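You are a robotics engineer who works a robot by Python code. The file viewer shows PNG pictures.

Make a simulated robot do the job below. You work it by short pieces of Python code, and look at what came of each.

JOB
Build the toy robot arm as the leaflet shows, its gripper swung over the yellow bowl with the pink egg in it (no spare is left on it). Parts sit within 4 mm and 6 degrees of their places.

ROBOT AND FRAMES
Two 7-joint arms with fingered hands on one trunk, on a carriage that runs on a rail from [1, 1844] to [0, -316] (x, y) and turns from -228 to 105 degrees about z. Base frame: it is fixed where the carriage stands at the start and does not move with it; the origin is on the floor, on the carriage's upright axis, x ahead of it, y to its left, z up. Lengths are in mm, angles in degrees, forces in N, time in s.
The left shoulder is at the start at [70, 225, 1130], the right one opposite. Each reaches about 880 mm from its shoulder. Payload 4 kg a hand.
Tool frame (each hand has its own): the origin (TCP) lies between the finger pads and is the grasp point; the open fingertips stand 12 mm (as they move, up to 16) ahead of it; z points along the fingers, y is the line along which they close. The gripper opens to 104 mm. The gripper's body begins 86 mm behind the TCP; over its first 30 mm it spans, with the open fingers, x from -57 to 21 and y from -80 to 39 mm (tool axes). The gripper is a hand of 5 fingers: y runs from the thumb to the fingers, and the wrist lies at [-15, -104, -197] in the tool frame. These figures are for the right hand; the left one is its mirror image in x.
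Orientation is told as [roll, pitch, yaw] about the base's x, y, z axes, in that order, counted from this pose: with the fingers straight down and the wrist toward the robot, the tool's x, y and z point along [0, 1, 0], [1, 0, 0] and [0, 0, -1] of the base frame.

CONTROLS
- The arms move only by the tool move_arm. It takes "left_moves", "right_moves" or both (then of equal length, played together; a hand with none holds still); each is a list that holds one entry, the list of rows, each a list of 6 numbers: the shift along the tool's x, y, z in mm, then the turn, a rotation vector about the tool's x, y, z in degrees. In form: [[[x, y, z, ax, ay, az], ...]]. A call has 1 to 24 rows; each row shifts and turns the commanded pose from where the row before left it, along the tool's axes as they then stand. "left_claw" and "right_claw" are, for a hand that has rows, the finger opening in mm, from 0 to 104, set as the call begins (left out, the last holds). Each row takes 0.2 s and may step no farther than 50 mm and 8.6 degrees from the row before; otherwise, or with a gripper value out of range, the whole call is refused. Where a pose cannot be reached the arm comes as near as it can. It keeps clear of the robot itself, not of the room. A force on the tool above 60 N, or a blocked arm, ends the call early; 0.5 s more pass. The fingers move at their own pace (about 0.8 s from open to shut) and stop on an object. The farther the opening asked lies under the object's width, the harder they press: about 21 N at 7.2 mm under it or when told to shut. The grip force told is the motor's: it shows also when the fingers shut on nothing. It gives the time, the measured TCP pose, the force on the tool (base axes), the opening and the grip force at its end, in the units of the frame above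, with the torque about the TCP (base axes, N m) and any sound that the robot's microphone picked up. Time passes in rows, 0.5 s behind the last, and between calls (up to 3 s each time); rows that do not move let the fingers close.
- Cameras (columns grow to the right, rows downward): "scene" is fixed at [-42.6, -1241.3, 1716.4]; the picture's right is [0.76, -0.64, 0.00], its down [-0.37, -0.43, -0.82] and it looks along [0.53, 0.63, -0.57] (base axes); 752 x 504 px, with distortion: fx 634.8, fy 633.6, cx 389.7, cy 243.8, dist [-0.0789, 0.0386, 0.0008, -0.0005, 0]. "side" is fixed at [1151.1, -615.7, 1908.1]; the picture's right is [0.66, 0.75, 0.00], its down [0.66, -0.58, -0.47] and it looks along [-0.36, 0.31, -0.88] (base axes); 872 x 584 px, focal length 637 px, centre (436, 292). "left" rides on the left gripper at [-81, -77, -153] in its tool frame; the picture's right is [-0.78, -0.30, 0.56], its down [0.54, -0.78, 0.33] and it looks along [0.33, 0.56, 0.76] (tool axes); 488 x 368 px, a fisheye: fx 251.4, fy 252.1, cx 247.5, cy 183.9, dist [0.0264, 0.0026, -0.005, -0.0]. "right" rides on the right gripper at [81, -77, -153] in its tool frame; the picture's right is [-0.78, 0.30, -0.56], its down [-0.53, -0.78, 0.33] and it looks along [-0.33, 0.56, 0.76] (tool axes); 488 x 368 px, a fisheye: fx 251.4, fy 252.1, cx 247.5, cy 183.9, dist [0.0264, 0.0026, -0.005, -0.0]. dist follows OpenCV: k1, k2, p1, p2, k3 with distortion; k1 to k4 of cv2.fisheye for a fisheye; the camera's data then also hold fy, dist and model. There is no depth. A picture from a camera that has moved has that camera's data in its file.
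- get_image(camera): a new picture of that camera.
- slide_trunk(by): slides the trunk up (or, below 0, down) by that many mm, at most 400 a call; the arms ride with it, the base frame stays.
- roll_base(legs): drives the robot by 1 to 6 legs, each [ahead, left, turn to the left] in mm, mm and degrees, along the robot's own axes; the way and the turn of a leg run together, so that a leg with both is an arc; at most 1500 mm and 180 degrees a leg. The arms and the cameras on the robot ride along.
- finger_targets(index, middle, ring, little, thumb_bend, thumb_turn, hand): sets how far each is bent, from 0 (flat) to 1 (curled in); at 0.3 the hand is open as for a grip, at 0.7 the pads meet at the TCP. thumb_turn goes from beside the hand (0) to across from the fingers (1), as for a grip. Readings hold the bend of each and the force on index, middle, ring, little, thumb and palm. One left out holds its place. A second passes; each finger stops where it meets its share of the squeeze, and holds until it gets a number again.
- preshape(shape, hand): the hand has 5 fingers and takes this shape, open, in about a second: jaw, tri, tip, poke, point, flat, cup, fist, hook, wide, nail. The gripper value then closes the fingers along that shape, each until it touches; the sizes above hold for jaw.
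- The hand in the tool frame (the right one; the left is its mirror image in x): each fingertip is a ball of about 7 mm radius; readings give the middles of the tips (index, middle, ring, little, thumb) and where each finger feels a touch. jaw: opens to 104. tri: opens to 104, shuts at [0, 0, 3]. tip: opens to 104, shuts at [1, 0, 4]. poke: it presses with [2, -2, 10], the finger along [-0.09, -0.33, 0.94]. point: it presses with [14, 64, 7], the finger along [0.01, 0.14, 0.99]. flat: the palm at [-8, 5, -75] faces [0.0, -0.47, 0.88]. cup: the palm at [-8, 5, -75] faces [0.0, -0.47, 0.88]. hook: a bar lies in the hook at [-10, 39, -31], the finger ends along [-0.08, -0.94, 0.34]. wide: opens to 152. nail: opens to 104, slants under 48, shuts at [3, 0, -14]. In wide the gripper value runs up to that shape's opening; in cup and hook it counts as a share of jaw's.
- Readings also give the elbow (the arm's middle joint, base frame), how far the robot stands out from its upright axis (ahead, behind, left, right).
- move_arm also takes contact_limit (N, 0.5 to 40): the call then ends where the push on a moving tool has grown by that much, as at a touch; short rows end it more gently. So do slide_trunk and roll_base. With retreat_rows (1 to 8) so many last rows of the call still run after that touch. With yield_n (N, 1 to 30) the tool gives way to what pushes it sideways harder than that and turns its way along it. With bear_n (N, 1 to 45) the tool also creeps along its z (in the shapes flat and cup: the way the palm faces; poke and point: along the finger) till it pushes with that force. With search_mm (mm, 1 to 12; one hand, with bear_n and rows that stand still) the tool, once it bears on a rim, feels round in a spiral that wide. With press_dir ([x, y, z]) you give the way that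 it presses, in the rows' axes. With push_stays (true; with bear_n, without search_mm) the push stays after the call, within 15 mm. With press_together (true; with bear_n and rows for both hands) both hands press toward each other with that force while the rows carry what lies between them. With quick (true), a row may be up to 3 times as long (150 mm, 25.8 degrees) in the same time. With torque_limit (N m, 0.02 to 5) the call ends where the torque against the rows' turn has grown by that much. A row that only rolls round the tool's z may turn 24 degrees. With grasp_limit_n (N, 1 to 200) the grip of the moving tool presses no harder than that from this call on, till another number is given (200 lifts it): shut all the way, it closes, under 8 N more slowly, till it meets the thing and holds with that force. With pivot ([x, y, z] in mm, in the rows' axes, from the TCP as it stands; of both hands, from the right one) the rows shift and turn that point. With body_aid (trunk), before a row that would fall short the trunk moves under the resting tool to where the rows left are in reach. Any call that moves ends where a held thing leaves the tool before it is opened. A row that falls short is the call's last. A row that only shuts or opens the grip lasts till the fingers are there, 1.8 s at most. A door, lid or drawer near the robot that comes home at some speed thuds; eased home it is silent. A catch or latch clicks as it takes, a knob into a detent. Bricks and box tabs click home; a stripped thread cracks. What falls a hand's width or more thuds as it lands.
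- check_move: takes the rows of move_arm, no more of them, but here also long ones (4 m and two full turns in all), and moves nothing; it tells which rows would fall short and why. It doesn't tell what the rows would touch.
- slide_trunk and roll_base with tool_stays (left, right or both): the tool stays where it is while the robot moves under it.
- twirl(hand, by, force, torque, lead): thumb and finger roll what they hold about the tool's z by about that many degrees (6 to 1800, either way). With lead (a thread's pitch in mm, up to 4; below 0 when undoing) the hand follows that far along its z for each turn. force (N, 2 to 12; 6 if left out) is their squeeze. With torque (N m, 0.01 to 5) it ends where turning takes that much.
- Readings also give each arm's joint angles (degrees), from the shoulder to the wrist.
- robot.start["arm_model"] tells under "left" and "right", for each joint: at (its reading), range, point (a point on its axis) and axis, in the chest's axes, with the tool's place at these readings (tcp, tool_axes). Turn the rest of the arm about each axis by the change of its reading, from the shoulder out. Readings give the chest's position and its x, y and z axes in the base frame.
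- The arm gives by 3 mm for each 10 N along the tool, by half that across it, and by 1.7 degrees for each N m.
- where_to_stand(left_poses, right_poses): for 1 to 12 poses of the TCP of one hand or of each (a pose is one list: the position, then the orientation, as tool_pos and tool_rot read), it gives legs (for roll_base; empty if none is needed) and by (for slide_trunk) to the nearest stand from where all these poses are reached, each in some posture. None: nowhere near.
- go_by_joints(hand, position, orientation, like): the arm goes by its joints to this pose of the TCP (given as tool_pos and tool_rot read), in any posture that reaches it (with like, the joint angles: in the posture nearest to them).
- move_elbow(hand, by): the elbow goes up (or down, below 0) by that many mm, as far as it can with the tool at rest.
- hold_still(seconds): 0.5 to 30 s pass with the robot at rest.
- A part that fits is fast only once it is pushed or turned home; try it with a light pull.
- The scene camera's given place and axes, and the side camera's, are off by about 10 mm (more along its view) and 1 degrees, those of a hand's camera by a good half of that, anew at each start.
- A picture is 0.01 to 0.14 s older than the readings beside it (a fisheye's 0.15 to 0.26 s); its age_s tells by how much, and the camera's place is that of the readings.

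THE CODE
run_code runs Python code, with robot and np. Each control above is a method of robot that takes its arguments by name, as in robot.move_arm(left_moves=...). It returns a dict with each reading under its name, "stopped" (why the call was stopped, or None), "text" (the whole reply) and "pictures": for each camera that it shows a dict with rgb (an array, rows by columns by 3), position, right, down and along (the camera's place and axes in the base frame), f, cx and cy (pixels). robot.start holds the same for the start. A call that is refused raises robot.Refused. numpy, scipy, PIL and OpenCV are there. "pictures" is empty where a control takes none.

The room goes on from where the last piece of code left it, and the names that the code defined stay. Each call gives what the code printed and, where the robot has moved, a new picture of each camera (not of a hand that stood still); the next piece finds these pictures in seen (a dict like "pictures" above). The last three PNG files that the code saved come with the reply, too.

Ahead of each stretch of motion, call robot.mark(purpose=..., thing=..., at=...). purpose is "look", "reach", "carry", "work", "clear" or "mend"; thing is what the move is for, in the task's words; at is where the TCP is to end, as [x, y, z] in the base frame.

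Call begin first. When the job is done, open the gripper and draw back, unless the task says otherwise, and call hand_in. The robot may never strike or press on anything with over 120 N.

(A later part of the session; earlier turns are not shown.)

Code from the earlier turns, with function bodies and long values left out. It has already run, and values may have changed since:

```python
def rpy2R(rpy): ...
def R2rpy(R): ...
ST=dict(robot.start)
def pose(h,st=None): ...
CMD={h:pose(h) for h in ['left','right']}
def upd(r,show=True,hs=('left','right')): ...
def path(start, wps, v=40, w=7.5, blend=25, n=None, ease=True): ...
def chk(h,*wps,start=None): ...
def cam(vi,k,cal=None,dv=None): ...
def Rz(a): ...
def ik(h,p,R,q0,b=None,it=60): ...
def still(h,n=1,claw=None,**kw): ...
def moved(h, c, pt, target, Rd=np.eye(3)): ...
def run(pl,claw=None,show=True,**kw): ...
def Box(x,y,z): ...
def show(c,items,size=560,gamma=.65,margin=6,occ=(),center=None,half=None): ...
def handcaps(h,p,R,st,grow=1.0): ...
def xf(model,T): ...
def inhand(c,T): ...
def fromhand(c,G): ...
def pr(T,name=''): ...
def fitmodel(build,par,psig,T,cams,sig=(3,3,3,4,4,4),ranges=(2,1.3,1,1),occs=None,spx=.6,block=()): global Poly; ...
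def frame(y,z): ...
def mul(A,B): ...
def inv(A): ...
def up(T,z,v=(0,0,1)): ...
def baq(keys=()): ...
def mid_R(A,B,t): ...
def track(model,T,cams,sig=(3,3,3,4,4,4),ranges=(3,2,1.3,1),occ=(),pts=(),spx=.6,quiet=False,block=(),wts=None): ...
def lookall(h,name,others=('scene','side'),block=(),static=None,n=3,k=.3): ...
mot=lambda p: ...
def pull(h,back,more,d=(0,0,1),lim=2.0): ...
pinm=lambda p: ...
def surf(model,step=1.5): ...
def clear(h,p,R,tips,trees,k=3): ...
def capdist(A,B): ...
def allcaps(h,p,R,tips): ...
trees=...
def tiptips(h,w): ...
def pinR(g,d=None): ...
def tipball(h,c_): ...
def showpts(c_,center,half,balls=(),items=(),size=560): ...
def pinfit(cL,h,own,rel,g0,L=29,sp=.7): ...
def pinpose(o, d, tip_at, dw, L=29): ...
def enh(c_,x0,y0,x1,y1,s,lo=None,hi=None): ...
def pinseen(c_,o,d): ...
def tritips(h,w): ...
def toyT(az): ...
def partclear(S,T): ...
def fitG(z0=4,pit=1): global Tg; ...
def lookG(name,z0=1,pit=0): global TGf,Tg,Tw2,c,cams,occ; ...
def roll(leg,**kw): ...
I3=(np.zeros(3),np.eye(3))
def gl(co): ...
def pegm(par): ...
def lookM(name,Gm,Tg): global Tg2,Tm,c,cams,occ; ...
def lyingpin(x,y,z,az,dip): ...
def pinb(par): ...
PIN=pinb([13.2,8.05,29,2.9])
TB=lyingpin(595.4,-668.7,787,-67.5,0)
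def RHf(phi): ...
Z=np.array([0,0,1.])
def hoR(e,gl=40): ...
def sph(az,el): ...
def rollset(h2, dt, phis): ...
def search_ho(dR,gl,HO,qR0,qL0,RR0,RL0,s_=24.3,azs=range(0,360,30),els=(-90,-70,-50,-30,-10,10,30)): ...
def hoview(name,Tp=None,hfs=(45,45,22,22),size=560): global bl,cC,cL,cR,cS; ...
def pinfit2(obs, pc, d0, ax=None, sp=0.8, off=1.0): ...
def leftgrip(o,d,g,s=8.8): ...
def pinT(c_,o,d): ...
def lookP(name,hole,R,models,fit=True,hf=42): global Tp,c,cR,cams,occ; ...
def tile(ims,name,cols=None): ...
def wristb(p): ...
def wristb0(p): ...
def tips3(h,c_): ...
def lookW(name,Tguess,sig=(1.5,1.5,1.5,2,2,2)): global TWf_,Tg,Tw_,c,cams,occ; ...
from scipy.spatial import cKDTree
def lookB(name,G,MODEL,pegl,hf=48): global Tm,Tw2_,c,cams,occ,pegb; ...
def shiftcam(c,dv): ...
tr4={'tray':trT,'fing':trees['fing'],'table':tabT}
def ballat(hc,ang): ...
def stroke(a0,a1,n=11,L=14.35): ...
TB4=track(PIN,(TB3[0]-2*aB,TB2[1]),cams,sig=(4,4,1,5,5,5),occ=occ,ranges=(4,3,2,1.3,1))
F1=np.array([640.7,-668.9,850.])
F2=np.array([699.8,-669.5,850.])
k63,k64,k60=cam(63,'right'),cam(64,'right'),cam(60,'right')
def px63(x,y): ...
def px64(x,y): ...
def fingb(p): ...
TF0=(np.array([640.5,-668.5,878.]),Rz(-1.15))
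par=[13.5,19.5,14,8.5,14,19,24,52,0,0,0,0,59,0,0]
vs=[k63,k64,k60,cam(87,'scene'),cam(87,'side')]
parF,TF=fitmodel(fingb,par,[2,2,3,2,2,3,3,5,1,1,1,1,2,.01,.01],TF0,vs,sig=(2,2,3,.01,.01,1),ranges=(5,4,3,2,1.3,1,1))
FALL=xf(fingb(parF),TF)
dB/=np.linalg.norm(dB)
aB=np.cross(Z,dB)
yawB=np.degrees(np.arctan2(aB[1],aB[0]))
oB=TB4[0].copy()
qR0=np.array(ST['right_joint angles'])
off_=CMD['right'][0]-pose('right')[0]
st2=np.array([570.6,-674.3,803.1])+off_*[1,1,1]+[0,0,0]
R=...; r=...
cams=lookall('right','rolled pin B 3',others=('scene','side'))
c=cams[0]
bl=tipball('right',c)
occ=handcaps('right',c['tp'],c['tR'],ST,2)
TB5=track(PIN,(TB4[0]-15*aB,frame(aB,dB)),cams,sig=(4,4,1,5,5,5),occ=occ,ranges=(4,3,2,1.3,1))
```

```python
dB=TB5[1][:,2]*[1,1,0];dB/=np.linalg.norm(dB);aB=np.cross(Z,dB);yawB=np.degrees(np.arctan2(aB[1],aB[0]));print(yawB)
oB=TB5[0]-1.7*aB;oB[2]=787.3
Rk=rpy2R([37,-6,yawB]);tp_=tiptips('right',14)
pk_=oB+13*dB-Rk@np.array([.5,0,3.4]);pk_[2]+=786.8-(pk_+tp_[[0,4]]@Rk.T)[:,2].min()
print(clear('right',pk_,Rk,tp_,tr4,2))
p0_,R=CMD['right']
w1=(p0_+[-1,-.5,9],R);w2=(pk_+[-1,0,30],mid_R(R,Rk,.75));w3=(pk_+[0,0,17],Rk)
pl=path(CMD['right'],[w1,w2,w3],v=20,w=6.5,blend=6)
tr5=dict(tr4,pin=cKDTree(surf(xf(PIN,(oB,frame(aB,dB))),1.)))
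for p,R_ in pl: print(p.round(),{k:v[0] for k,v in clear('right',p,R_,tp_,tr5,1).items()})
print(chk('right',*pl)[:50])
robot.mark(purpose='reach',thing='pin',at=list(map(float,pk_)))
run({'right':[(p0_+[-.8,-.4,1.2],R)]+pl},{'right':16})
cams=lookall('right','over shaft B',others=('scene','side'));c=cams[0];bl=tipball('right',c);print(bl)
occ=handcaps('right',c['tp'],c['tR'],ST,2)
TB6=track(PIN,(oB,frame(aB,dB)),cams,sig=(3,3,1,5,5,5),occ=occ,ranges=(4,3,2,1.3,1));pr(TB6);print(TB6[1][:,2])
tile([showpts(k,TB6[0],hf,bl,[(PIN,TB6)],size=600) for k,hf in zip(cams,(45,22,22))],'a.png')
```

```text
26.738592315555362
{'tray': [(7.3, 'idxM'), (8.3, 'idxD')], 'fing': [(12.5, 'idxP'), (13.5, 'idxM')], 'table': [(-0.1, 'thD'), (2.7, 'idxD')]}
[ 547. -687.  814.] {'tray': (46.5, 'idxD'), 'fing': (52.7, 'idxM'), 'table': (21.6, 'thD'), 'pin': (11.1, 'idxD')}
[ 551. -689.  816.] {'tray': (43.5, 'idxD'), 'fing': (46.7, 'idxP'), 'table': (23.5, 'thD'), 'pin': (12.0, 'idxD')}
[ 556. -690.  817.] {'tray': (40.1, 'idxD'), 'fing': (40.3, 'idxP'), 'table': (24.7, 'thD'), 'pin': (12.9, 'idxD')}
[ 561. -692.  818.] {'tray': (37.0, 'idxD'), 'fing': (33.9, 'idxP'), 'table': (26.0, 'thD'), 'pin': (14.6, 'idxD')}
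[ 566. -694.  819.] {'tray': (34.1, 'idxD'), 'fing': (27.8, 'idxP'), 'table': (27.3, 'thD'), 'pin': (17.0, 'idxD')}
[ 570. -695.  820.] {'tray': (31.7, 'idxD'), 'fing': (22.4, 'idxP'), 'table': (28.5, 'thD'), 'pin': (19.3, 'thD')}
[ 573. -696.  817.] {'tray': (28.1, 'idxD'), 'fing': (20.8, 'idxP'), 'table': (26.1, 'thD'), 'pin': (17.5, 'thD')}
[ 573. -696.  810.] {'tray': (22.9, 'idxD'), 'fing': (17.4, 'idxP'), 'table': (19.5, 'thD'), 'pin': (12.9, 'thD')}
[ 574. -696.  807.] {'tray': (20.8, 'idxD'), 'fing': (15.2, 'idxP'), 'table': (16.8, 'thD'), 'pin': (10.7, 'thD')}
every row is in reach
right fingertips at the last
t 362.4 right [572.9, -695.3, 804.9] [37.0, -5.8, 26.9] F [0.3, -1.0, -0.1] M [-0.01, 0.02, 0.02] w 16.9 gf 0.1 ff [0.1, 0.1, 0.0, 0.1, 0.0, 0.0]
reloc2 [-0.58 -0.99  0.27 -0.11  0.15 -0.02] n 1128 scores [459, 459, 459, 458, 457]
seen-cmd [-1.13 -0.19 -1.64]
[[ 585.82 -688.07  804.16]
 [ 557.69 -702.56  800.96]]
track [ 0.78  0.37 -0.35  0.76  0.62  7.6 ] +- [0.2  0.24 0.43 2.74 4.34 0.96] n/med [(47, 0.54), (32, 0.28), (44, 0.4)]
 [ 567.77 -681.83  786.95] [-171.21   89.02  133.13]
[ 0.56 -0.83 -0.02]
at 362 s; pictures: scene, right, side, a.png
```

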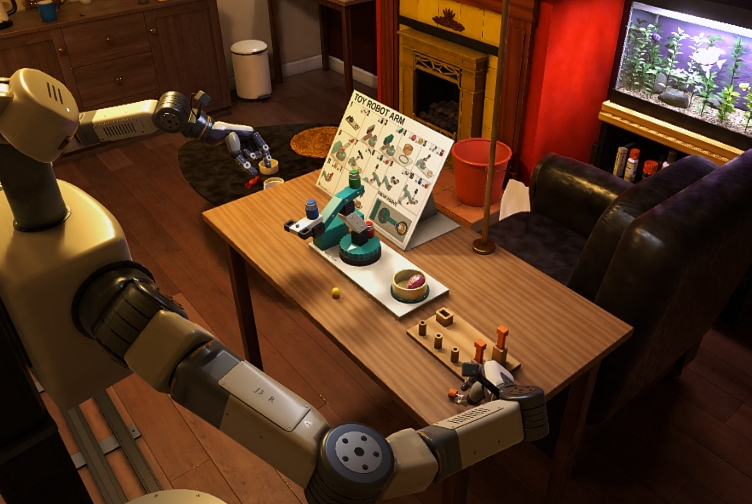

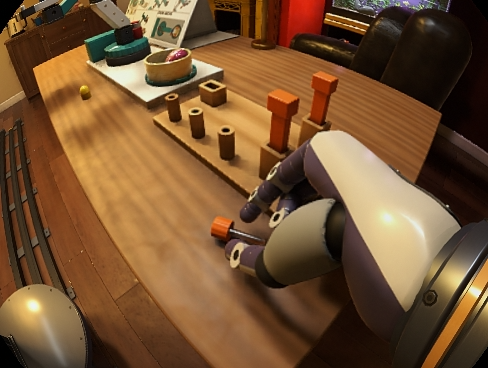

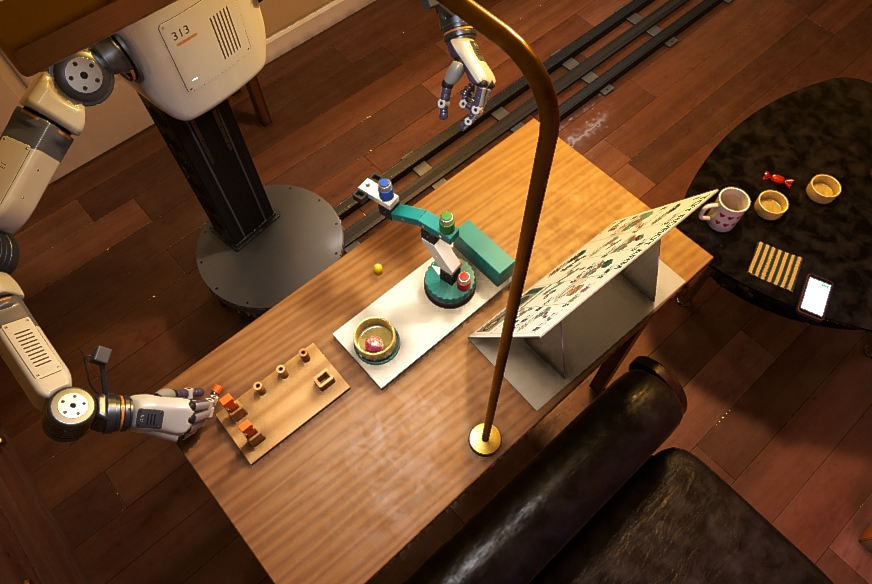

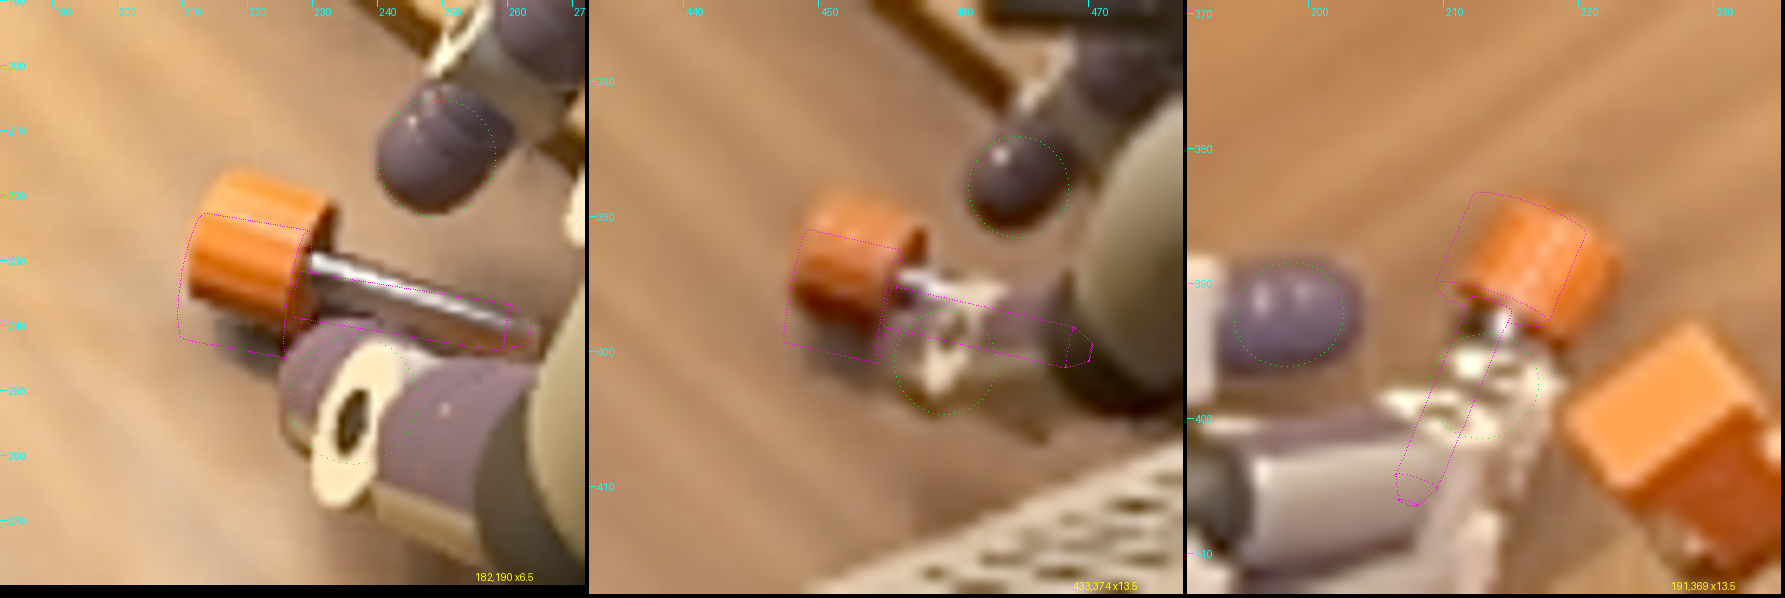

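```python
TB6=track(PIN,(oB+4.5*aB,frame(aB,dB)),cams,sig=(3,3,1,3,3,4),occ=occ,ranges=(3,2,1.3,1,1));pr(TB6);print(TB6[1][:,2])
dB=TB6[1][:,2]*[1,1,0];dB/=np.linalg.norm(dB);aB=np.cross(Z,dB);yawB=np.degrees(np.arctan2(aB[1],aB[0]));print(yawB)
oB=TB6[0].copy()
tp_=tiptips('right',12)
for pt_ in (-6,-9):
    Rk=rpy2R([37,pt_,yawB])
    pk_=oB+13*dB-Rk@np.array([.5,-.5,3.4]);pk_[2]+=786.6-(pk_+tp_[[0,4]]@Rk.T)[:,2].min()
    print(clear('right',pk_,Rk,tp_,tr4,2))
tile([showpts(k,TB6[0],hf,bl,[(PIN,TB6),(FALL,I3,(0,0,255))],size=600) for k,hf in zip(cams,(45,22,22))],'a.png')
```

```text
track [-0.25 -0.82  0.29 -0.23  0.23 -4.69] +- [0.17 0.2  0.39 1.58 2.77 0.8 ] n/med [(60, 0.3), (48, 0.29), (51, 0.36)]
 [ 570.75 -681.    787.59] [ -69.53   89.67 -137.49]
[ 0.38 -0.93  0.  ]
22.04414138127745
{'tray': [(5.1, 'idxM'), (5.9, 'idxD')], 'fing': [(11.3, 'idxP'), (12.3, 'idxM')], 'table': [(-0.4, 'thD'), (2.3, 'idxD')]}
{'tray': [(7.2, 'idxM'), (7.7, 'idxD')], 'fing': [(13.0, 'idxP'), (14.0, 'idxM')], 'table': [(-0.4, 'thD'), (3.6, 'idxD')]}
at 362 s; pictures: a.png
```

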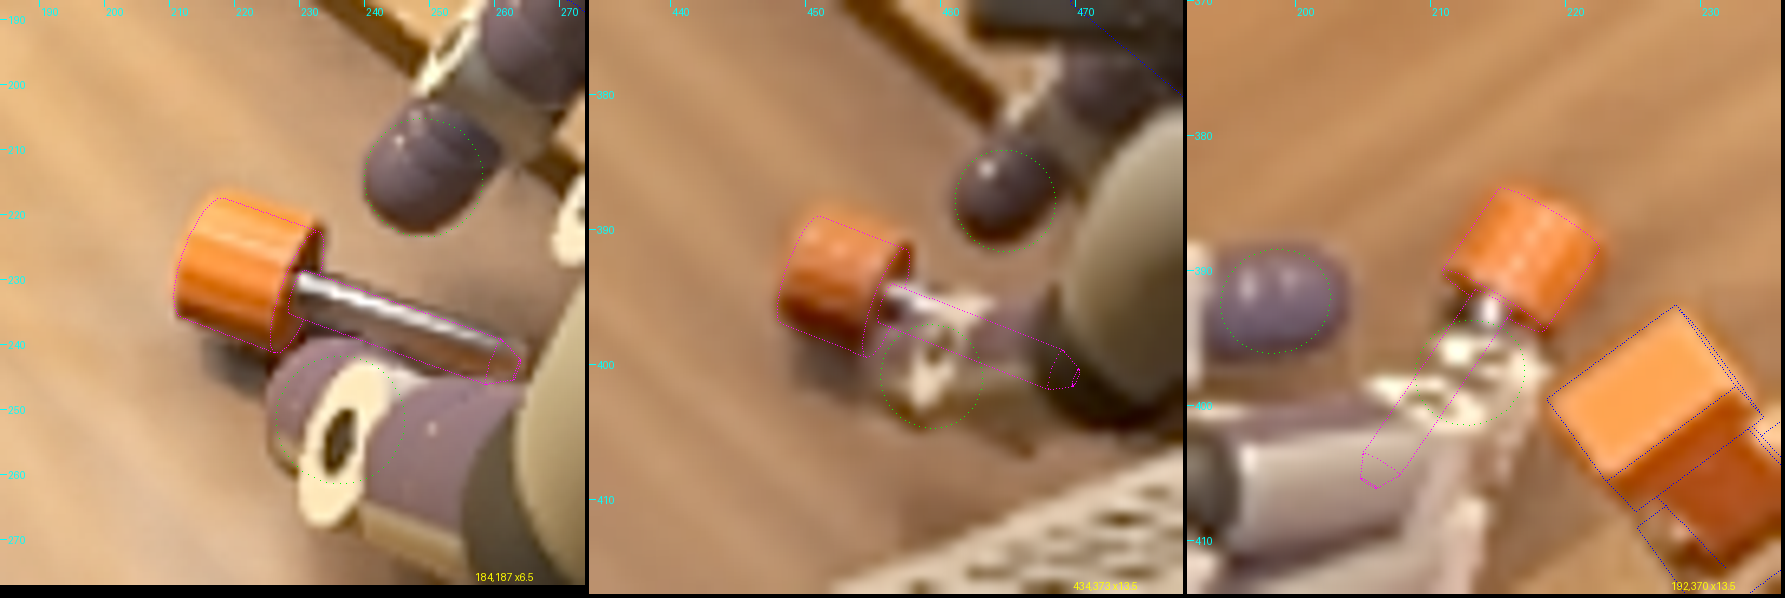

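```python
Rk=rpy2R([37,-5.5,yawB+.5]);Rd=Rk@c['tR'].T
tgtm=oB+13.5*dB;tgtm[2]=788.0
tg=moved('right',c,bl.mean(0),tgtm,Rd);print(tg[0]-CMD['right'][0])
pl=path(CMD['right'],[up(tg,8),up(tg,3)],v=5,w=3,blend=2)+[up(tg,1.5),up(tg,.6),tg]
r=run({'right':pl},{'right':13},contact_limit=2.5)
cams=lookall('right','at shaft B',others=('scene','side'));c=cams[0];bl=tipball('right',c);print(bl,r.get('right_touch'))
occ=handcaps('right',c['tp'],c['tR'],ST,2)
TB7=track(PIN,TB6,cams,sig=(1,1,1,2,2,3),occ=occ,ranges=(3,2,1.3,1));pr(TB7);print('balls rel pin',(bl-TB7[0])@np.c_[aB,dB,Z])
tile([showpts(k,TB6[0],hf,bl,[(PIN,TB7)],size=600) for k,hf in zip(cams,(45,22,22))],'a.png')
```

```text
[  4.     1.74 -14.56]
STOPPED: stopped in row 7 (right hand): the force on the tool changed by as much as was asked; the commanded pose now lies on the row's line, as far along as the tool got
t 364.4 right [577.1, -694.5, 793.4] [36.8, -5.8, 22.7] F [0.9, 0.1, 2.7] M [0.0, 0.05, -0.03] w 11.1 gf 0.1 ff [0.0, 0.0, 0.0, 0.0, 1.9, 0.0]
reloc2 [ 0.48 -1.3  -0.65 -0.14  0.08 -0.09] n 1136 scores [439, 439, 439, 439, 438]
seen-cmd [-0.57 -1.13 -0.41]
[[ 589.27 -687.4   791.63]
 [ 564.26 -697.65  789.57]] [None, None, None, None, [-5.6, -14.7, 11.9]]
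track [-0.14 -0.02 -0.01 -1.16 -0.24 -0.03] +- [0.15 0.17 0.32 1.11 1.88 0.67] n/med [(64, 0.2), (48, 0.22), (61, 0.36)]
 [ 570.61 -681.03  787.57] [-22.1   88.62 -90.1 ]
balls rel pin [[ 14.9   12.91   4.06]
 [-12.13  13.02   2.  ]]
at 364 s; pictures: scene, right, side, a.png
```

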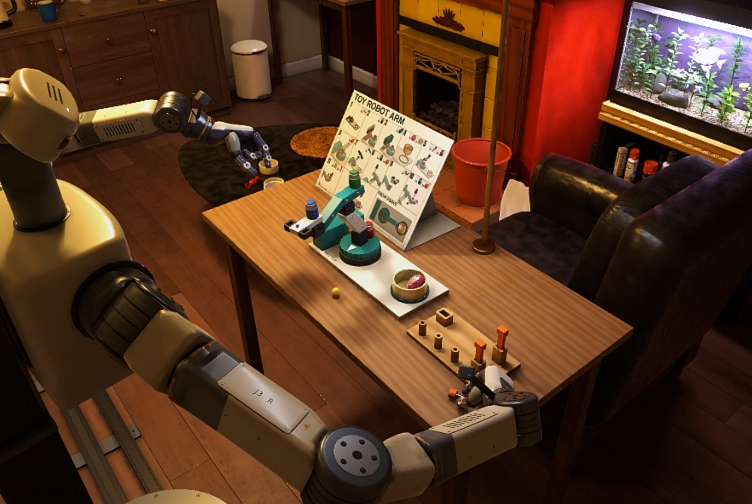

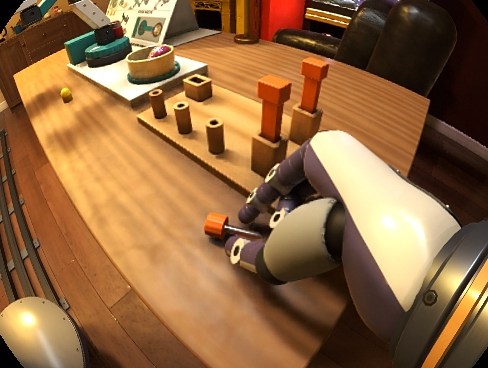

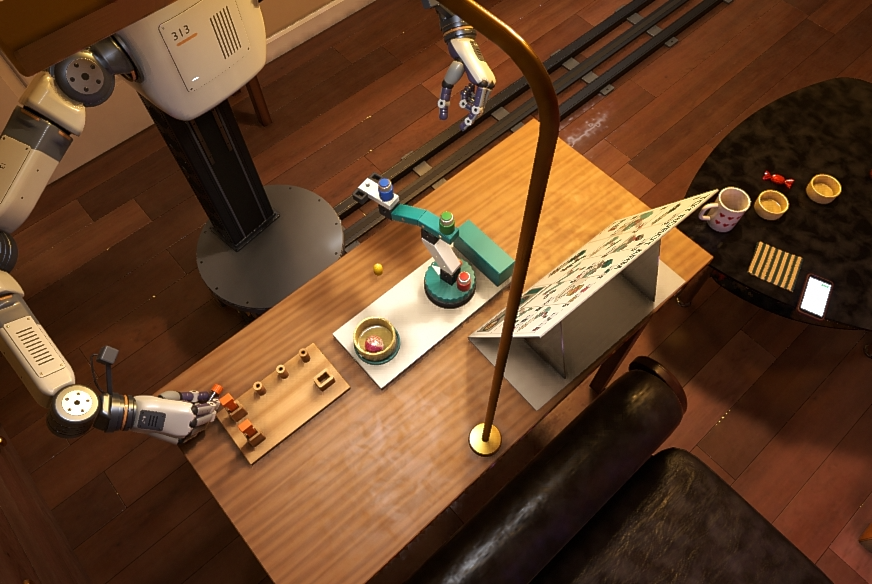

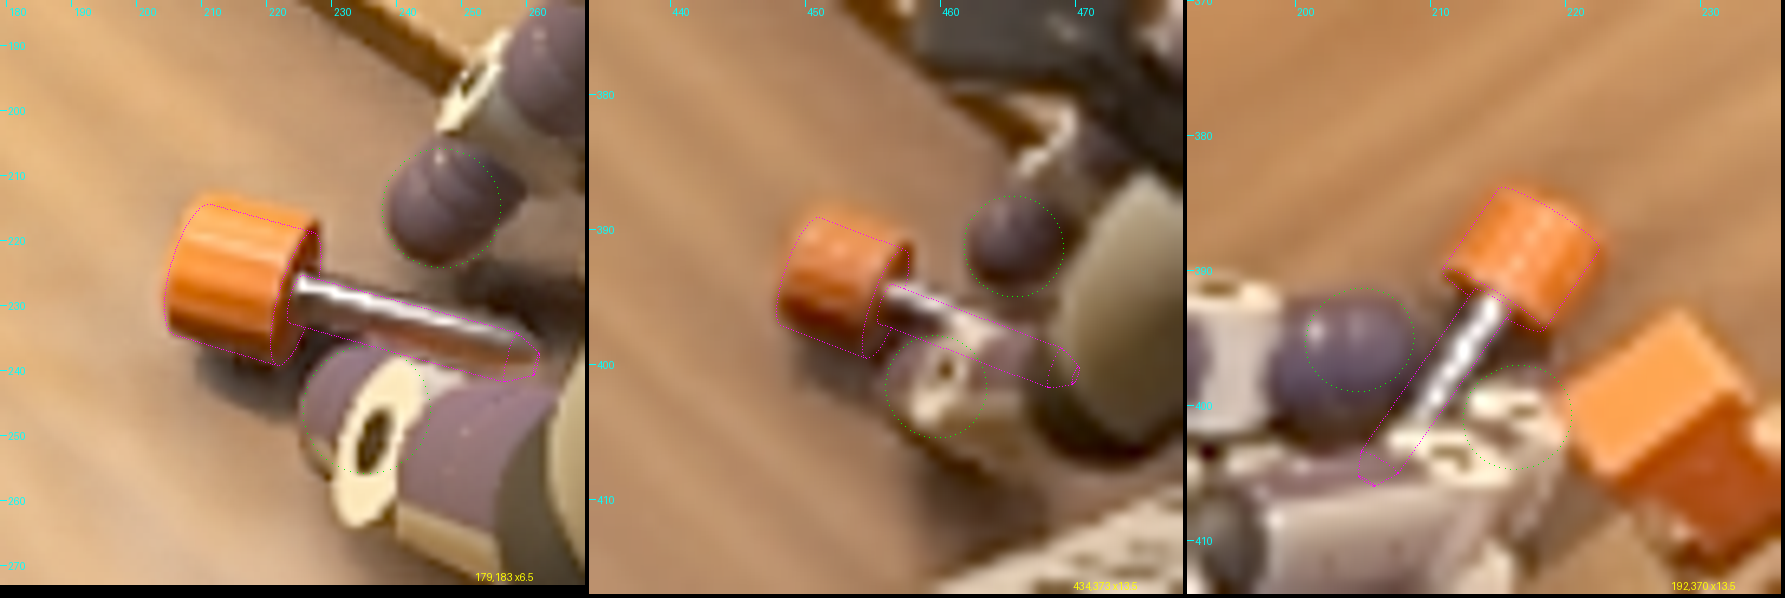

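```python
Rk=rpy2R([37,-.5,yawB+.5]);Rd=Rk@c['tR'].T
tg=moved('right',c,bl[1],bl[1]-1.0*aB+[0,0,.6],Rd);print(tg[0]-CMD['right'][0])
r=run({'right':path(CMD['right'],[tg],n=2)},contact_limit=3,show=True)
print(r.get('right_touch'))
r=still('right',2,claw=0,grasp_limit_n=16);print(r['right_fingertips'],r.get('right_touch'))
cams=lookall('right','pinch shaft B',others=('scene','side'));c=cams[0];bl=tipball('right',c)
occ=handcaps('right',c['tp'],c['tR'],ST,2)
TB8=track(PIN,TB7,cams,sig=(1.5,1.5,1,4,4,4),occ=occ,ranges=(3,2,1.3,1));pr(TB8);print('balls rel pin',(bl-TB8[0])@np.c_[aB,TB8[1][:,2],Z],TB8[1][:,2])
tile([showpts(k,TB6[0],hf,bl,[(PIN,TB8)],size=600) for k,hf in zip(cams,(45,22,22))],'a.png')
```

```text
[-0.68 -0.3  -0.57]
t 365.4 right [576.8, -694.0, 793.2] [37.0, -0.6, 22.6] F [0.3, -0.1, 1.8] M [-0.02, -0.01, -0.03] w 10.6 gf 0.0 ff [0.0, 0.0, 0.0, 0.0, 1.7, 0.0]
[None, None, None, None, [-6.5, -17.0, 12.5]]
t 366.5 right [576.4, -694.5, 793.1] [37.0, -0.7, 22.6] F [-0.1, -0.1, 1.5] M [0.04, 0.01, 0.02] w 0.0 gf 7.0 ff [6.2, 0.0, 0.0, 0.0, 7.4, 0.0]
[[1.6, 6.3, 3.3], [-9.1, -3.5, -51.4], [-25.1, -7.5, -59.8], [-36.2, -6.6, -64.7], [-0.3, -9.1, 1.9]] [[-0.5, 2.0, 6.1], None, None, None, [-1.2, -4.0, 6.8]]
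reloc2 [-0.03  0.07 -1.47 -0.23  0.   -0.02] n 1177 scores [404, 404, 404, 404, 404]
seen-cmd [ 0.11  0.06 -1.26]
track [-0.85 -0.05  0.58  6.23  3.51  4.69] +- [0.17 0.19 0.41 1.87 3.58 0.93] n/med [(63, 0.37), (54, 0.28), (55, 0.33)]
 [ 569.77 -681.08  788.15] [-168.87   84.05  127.86]
balls rel pin [[ 8.04 12.36  1.8 ]
 [-7.34 13.62  1.63]] [ 0.45 -0.89 -0.1 ]
at 367 s; pictures: scene, right, side, a.png
```

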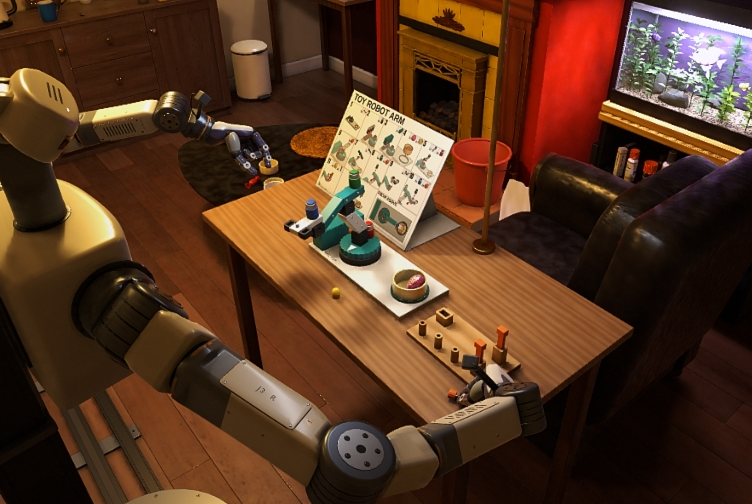

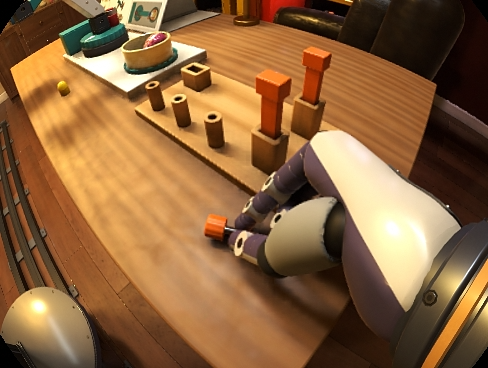

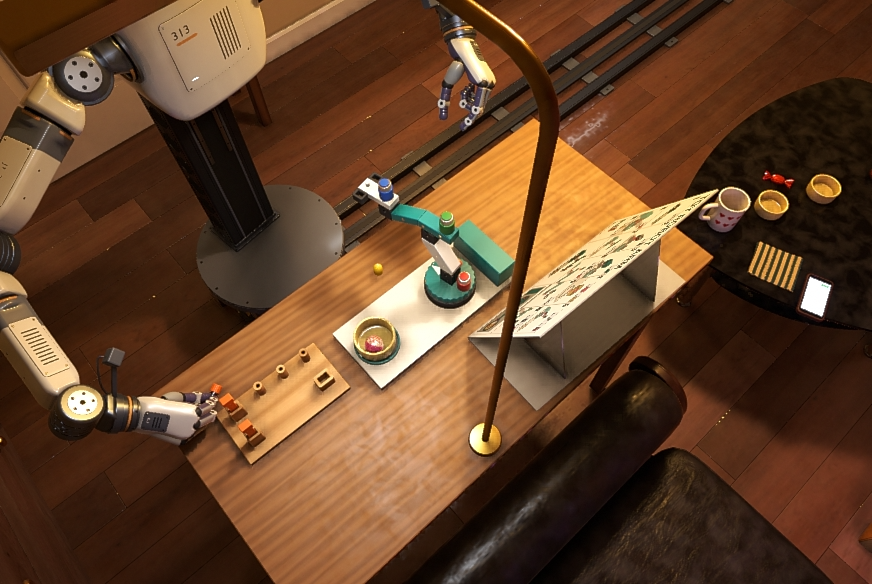

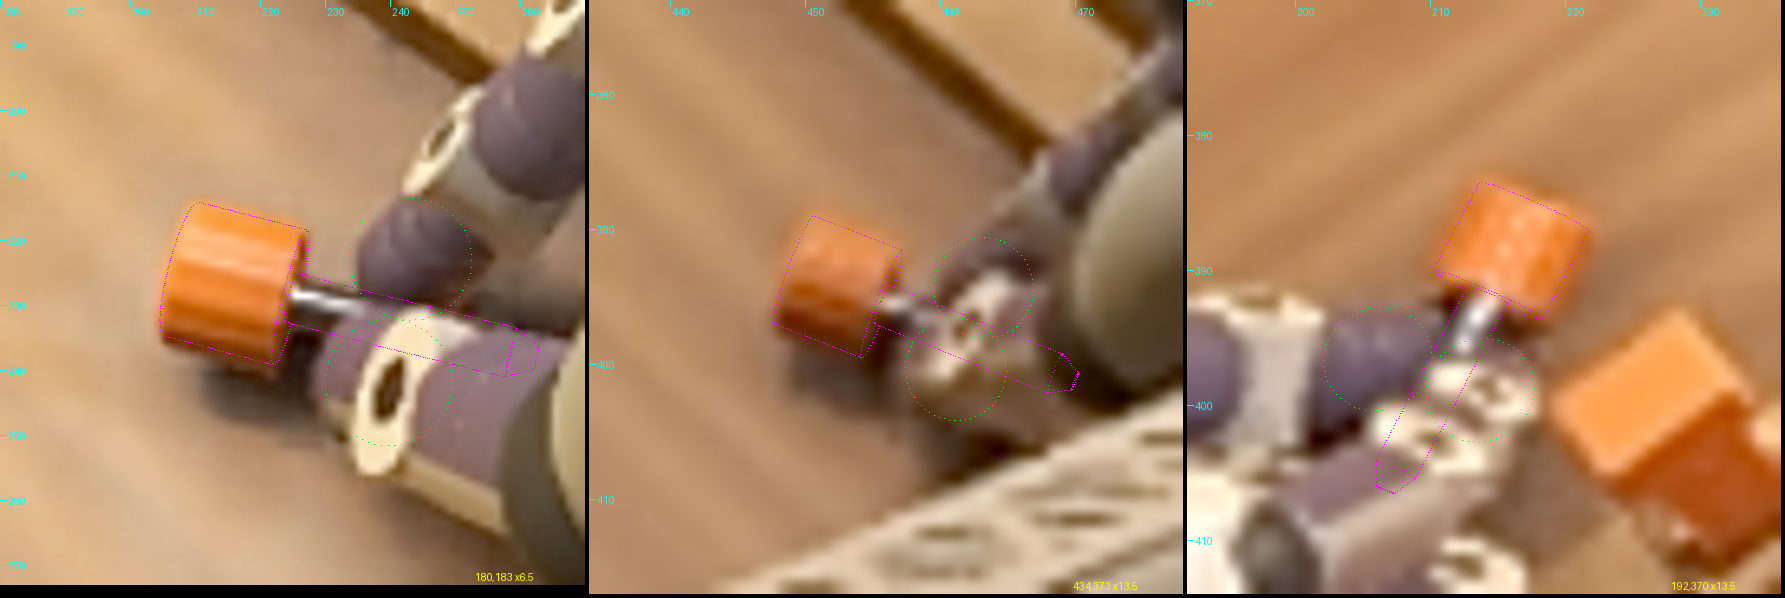

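```python
Gp0=inhand(c,TB8);print(Gp0[0],Gp0[1][:,2])
robot.mark(purpose='carry',thing='pin',at=[545.,-320.,1070.])
p0_,R=CMD['right']
r=run({'right':[(p0_+[-z*.3,-z*.1,z],R) for z in (2,6,11,14)]});print(r['right_fingertips'],r.get('right_touch'))
cams=lookall('right','lifted pin B',others=('scene','side'));c=cams[0];bl=tipball('right',c)
occ=handcaps('right',c['tp'],c['tR'],ST,2)
TB9=track(PIN,fromhand(c,Gp0),cams,sig=(1.5,1.5,1.5,6,6,6),occ=occ,ranges=(3,2,1.3,1));Gp=inhand(c,TB9);print(Gp[0],Gp[1][:,2],Gp[0]+13*Gp[1][:,2])
tile([showpts(k,TB9[0],hf,bl,[(PIN,TB9)],size=600) for k,hf in zip(cams,(45,22,22))],'a.png')
```

```text
[10.24 -1.65 11.9 ] [-0.86  0.07 -0.51]
t 367.9 right [573.2, -695.2, 806.8] [36.9, -0.6, 22.6] F [0.3, 0.1, 0.7] M [-0.02, 0.01, 0.01] w 0.0 gf 6.7 ff [5.9, 0.0, 0.0, 0.0, 6.0, 0.0]
[[2.2, 5.5, 3.7], [-9.2, -1.6, -57.6], [-25.0, -4.3, -64.8], [-36.7, -6.6, -69.9], [-0.3, -9.1, 1.9]] [[0.2, 1.9, 5.1], None, None, None, [-0.8, -3.9, 4.9]]
reloc2 [-1.19 -0.02 -0.81 -0.15  0.01 -0.03] n 1147 scores [428, 428, 427, 427, 426]
seen-cmd [-1.22  0.59 -1.51]
track [-0.51 -0.15 -1.11 -3.01 -0.64  3.4 ] +- [0.17 0.19 0.4  2.92 5.17 1.04] n/med [(52, 0.3), (56, 0.36), (55, 0.3)]
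[ 9.62 -2.19 12.82] [-0.82  0.13 -0.55] [-1.09 -0.51  5.66]
at 368 s; pictures: scene, right, side, a.png
```

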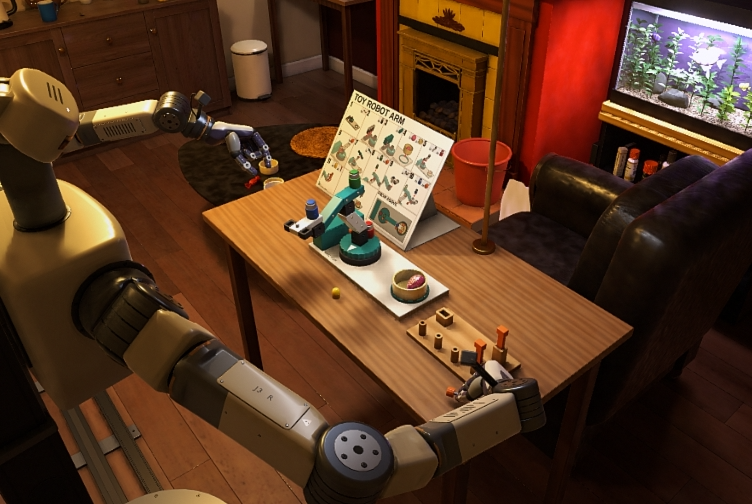

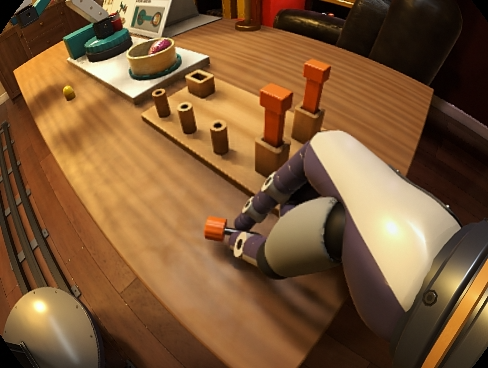

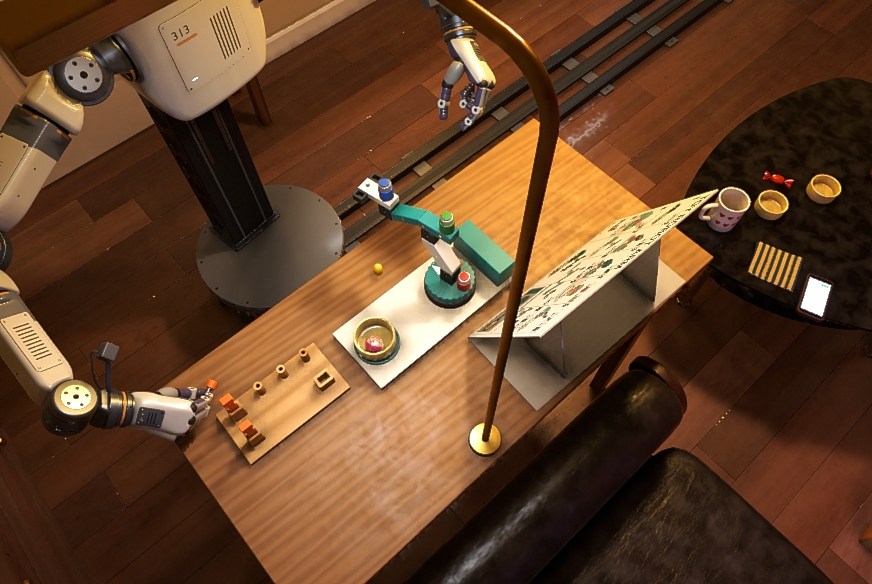

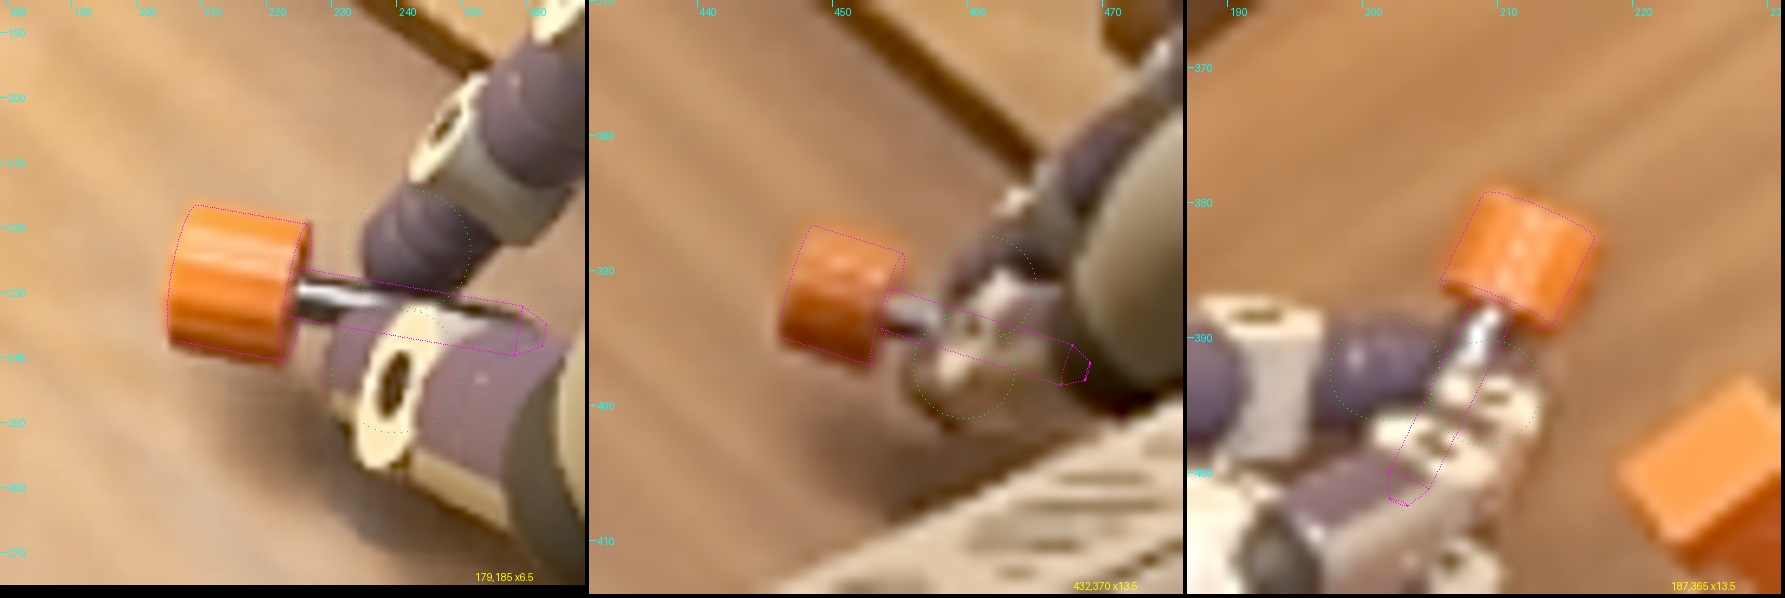

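```python
r=upd(robot.hold_still(seconds=1.5));print(r['right_fingertips'],r.get('right_touch'))
cams=lookall('right','lifted pin B2',others=('scene','side'));c=cams[0];bl=tipball('right',c)
TB9=track(PIN,fromhand(c,Gp),cams,sig=(1.5,1.5,1.5,6,6,6),occ=occ,ranges=(3,2,1.3,1));Gp=inhand(c,TB9);print(Gp[0],Gp[1][:,2],Gp[0]+13*Gp[1][:,2])
qR0=np.array(ST['right_joint angles']);qL0=np.array(ST['left_joint angles'])
for HOp in ([555,-310,1065.],[560,-330,1040.]):
 for rr,yw in ((55,15),(65,15),(75,15),(60,5)):
    Rr_=rpy2R([rr,0,yw]);pr_=np.array(HOp)-Rr_@Gp[0];Tq=mul((pr_,Rr_),Gp)
    pl_,Rl_=leftgrip(Tq[0],Tq[1][:,2],43)
    q1,e1,P1=ik('right',pr_,Rr_,qR0,None,80);q2,e2,P2_=ik('left',pl_,Rl_,qL0,None,80)
    print(HOp,rr,yw,'R',q1.round(),round(e1),'L',R2rpy(Rl_).round(),q2.round(),round(e2),P2_[3].round(),capdist(allcaps('left',pl_,Rl_,tiptips('left',27)),allcaps('right',pr_,Rr_,tiptips('right',1)))[:2],clear('left',pl_,Rl_,tiptips('left',27),{'toy':trees['toy']},1))
tile([showpts(k,TB9[0],hf,bl,[(PIN,TB9)],size=600) for k,hf in zip(cams,(45,22,22))],'a.png')
```

```text
t 369.4 left [538.2, -50.8, 1028.2] [-42.3, 0.1, 13.8] F [0.5, 0.1, 0.1] M [0.0, 0.01, -0.01] w 26.7 gf 0.1 ff [0.1, 0.1, 0.0, 0.1, 0.1, 0.0]
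t 369.4 right [572.9, -695.0, 806.9] [37.0, -0.5, 22.6] F [-0.6, 0.2, -0.1] M [-0.02, 0.0, -0.01] w 0.0 gf 7.2 ff [5.9, 0.0, 0.1, 0.0, 6.1, 0.0]
[[2.2, 5.5, 3.7], [-9.2, -1.6, -57.6], [-25.0, -4.3, -64.8], [-36.7, -6.6, -69.9], [-0.3, -9.1, 1.9]] [[-0.1, 1.4, 4.9], None, None, None, [-0.6, -4.5, 5.2]]
reloc2 [-0.88 -0.22 -0.55 -0.17 -0.   -0.05] n 1148 scores [429, 429, 429, 429, 428]
seen-cmd [-1.3   0.44 -1.23]
track [-0.13  0.31 -0.53 -1.09  1.02  1.95] +- [0.17 0.2  0.43 3.1  5.1  1.05] n/med [(60, 0.48), (55, 0.25), (53, 0.33)]
[ 9.57 -2.2  13.45] [-0.82  0.16 -0.55] [-1.04 -0.09  6.25]
[555, -310, 1065.0] 55 15 R [ 74.  56. -64. 111.  90. -42.  63.] 0 L [-26.   0.  25.] [ 99.  20. -80. 107.  59. -87. 113.] 0 [ 347.   55. 1184.] [(10.5, 'thD', 'thD'), (10.6, 'idxD', 'idxD')] {'toy': [(63.1, 'litP')]}
[555, -310, 1065.0] 65 15 R [ 72.  58. -67. 110.  99. -31.  58.] 0 L [-17.   0.  26.] [105.  15. -85. 101.  66. -92. 108.] 0 [ 352.   25. 1218.] [(10.4, 'thD', 'thD'), (10.6, 'idxD', 'idxD')] {'toy': [(69.0, 'idxD')]}
[555, -310, 1065.0] 75 15 R [ 67.  59. -67. 109. 114. -22.  47.] 0 L [-7.  0. 27.] [110.   9. -90.  93.  73. -95. 104.] 0 [ 352.  -10. 1248.] [(10.3, 'thD', 'thD'), (10.8, 'idxD', 'idxD')] {'toy': [(70.1, 'idxD')]}
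[555, -310, 1065.0] 60 5 R [ 72.  59. -65. 118.  70. -38.  88.] 0 L [-22.   0.  15.] [ 99.  21. -80. 104.  63. -83.  99.] 0 [ 345.   58. 1187.] [(10.4, 'thD', 'thD'), (10.6, 'idxD', 'idxD')] {'toy': [(67.6, 'litP')]}
[560, -330, 1040.0] 55 15 R [ 72.  59. -65. 110.  93. -39.  57.] 0 L [-26.   0.  25.] [ 96.  17. -81. 106.  55. -87. 114.] 0 [ 357.   37. 1167.] [(10.5, 'thD', 'thD'), (10.6, 'idxD', 'idxD')] {'toy': [(43.3, 'litP')]}
[560, -330, 1040.0] 65 15 R [ 68.  60. -67. 109. 105. -29.  49.] 0 L [-17.   0.  26.] [102.  12. -85.  99.  62. -91. 110.] 0 [ 361.    7. 1201.] [(10.4, 'thD', 'thD'), (10.6, 'idxD', 'idxD')] {'toy': [(54.3, 'litP')]}
[560, -330, 1040.0] 75 15 R [ 59.  60. -62. 107. 120. -24.  36.] 0 L [-7.  0. 27.] [108.   6. -91.  91.  70. -94. 106.] 0 [ 360.  -29. 1235.] [(10.3, 'thD', 'thD'), (10.8, 'idxD', 'idxD')] {'toy': [(65.2, 'litP')]}
[560, -330, 1040.0] 60 5 R [ 70.  62. -67. 117.  73. -33.  83.] 0 L [-22.   0.  15.] [ 97.  18. -81. 103.  60. -83. 101.] 0 [ 355.   41. 1172.] [(10.4, 'thD', 'thD'), (10.6, 'idxD', 'idxD')] {'toy': [(47.8, 'litP')]}
at 369 s; pictures: scene, side, a.png
```

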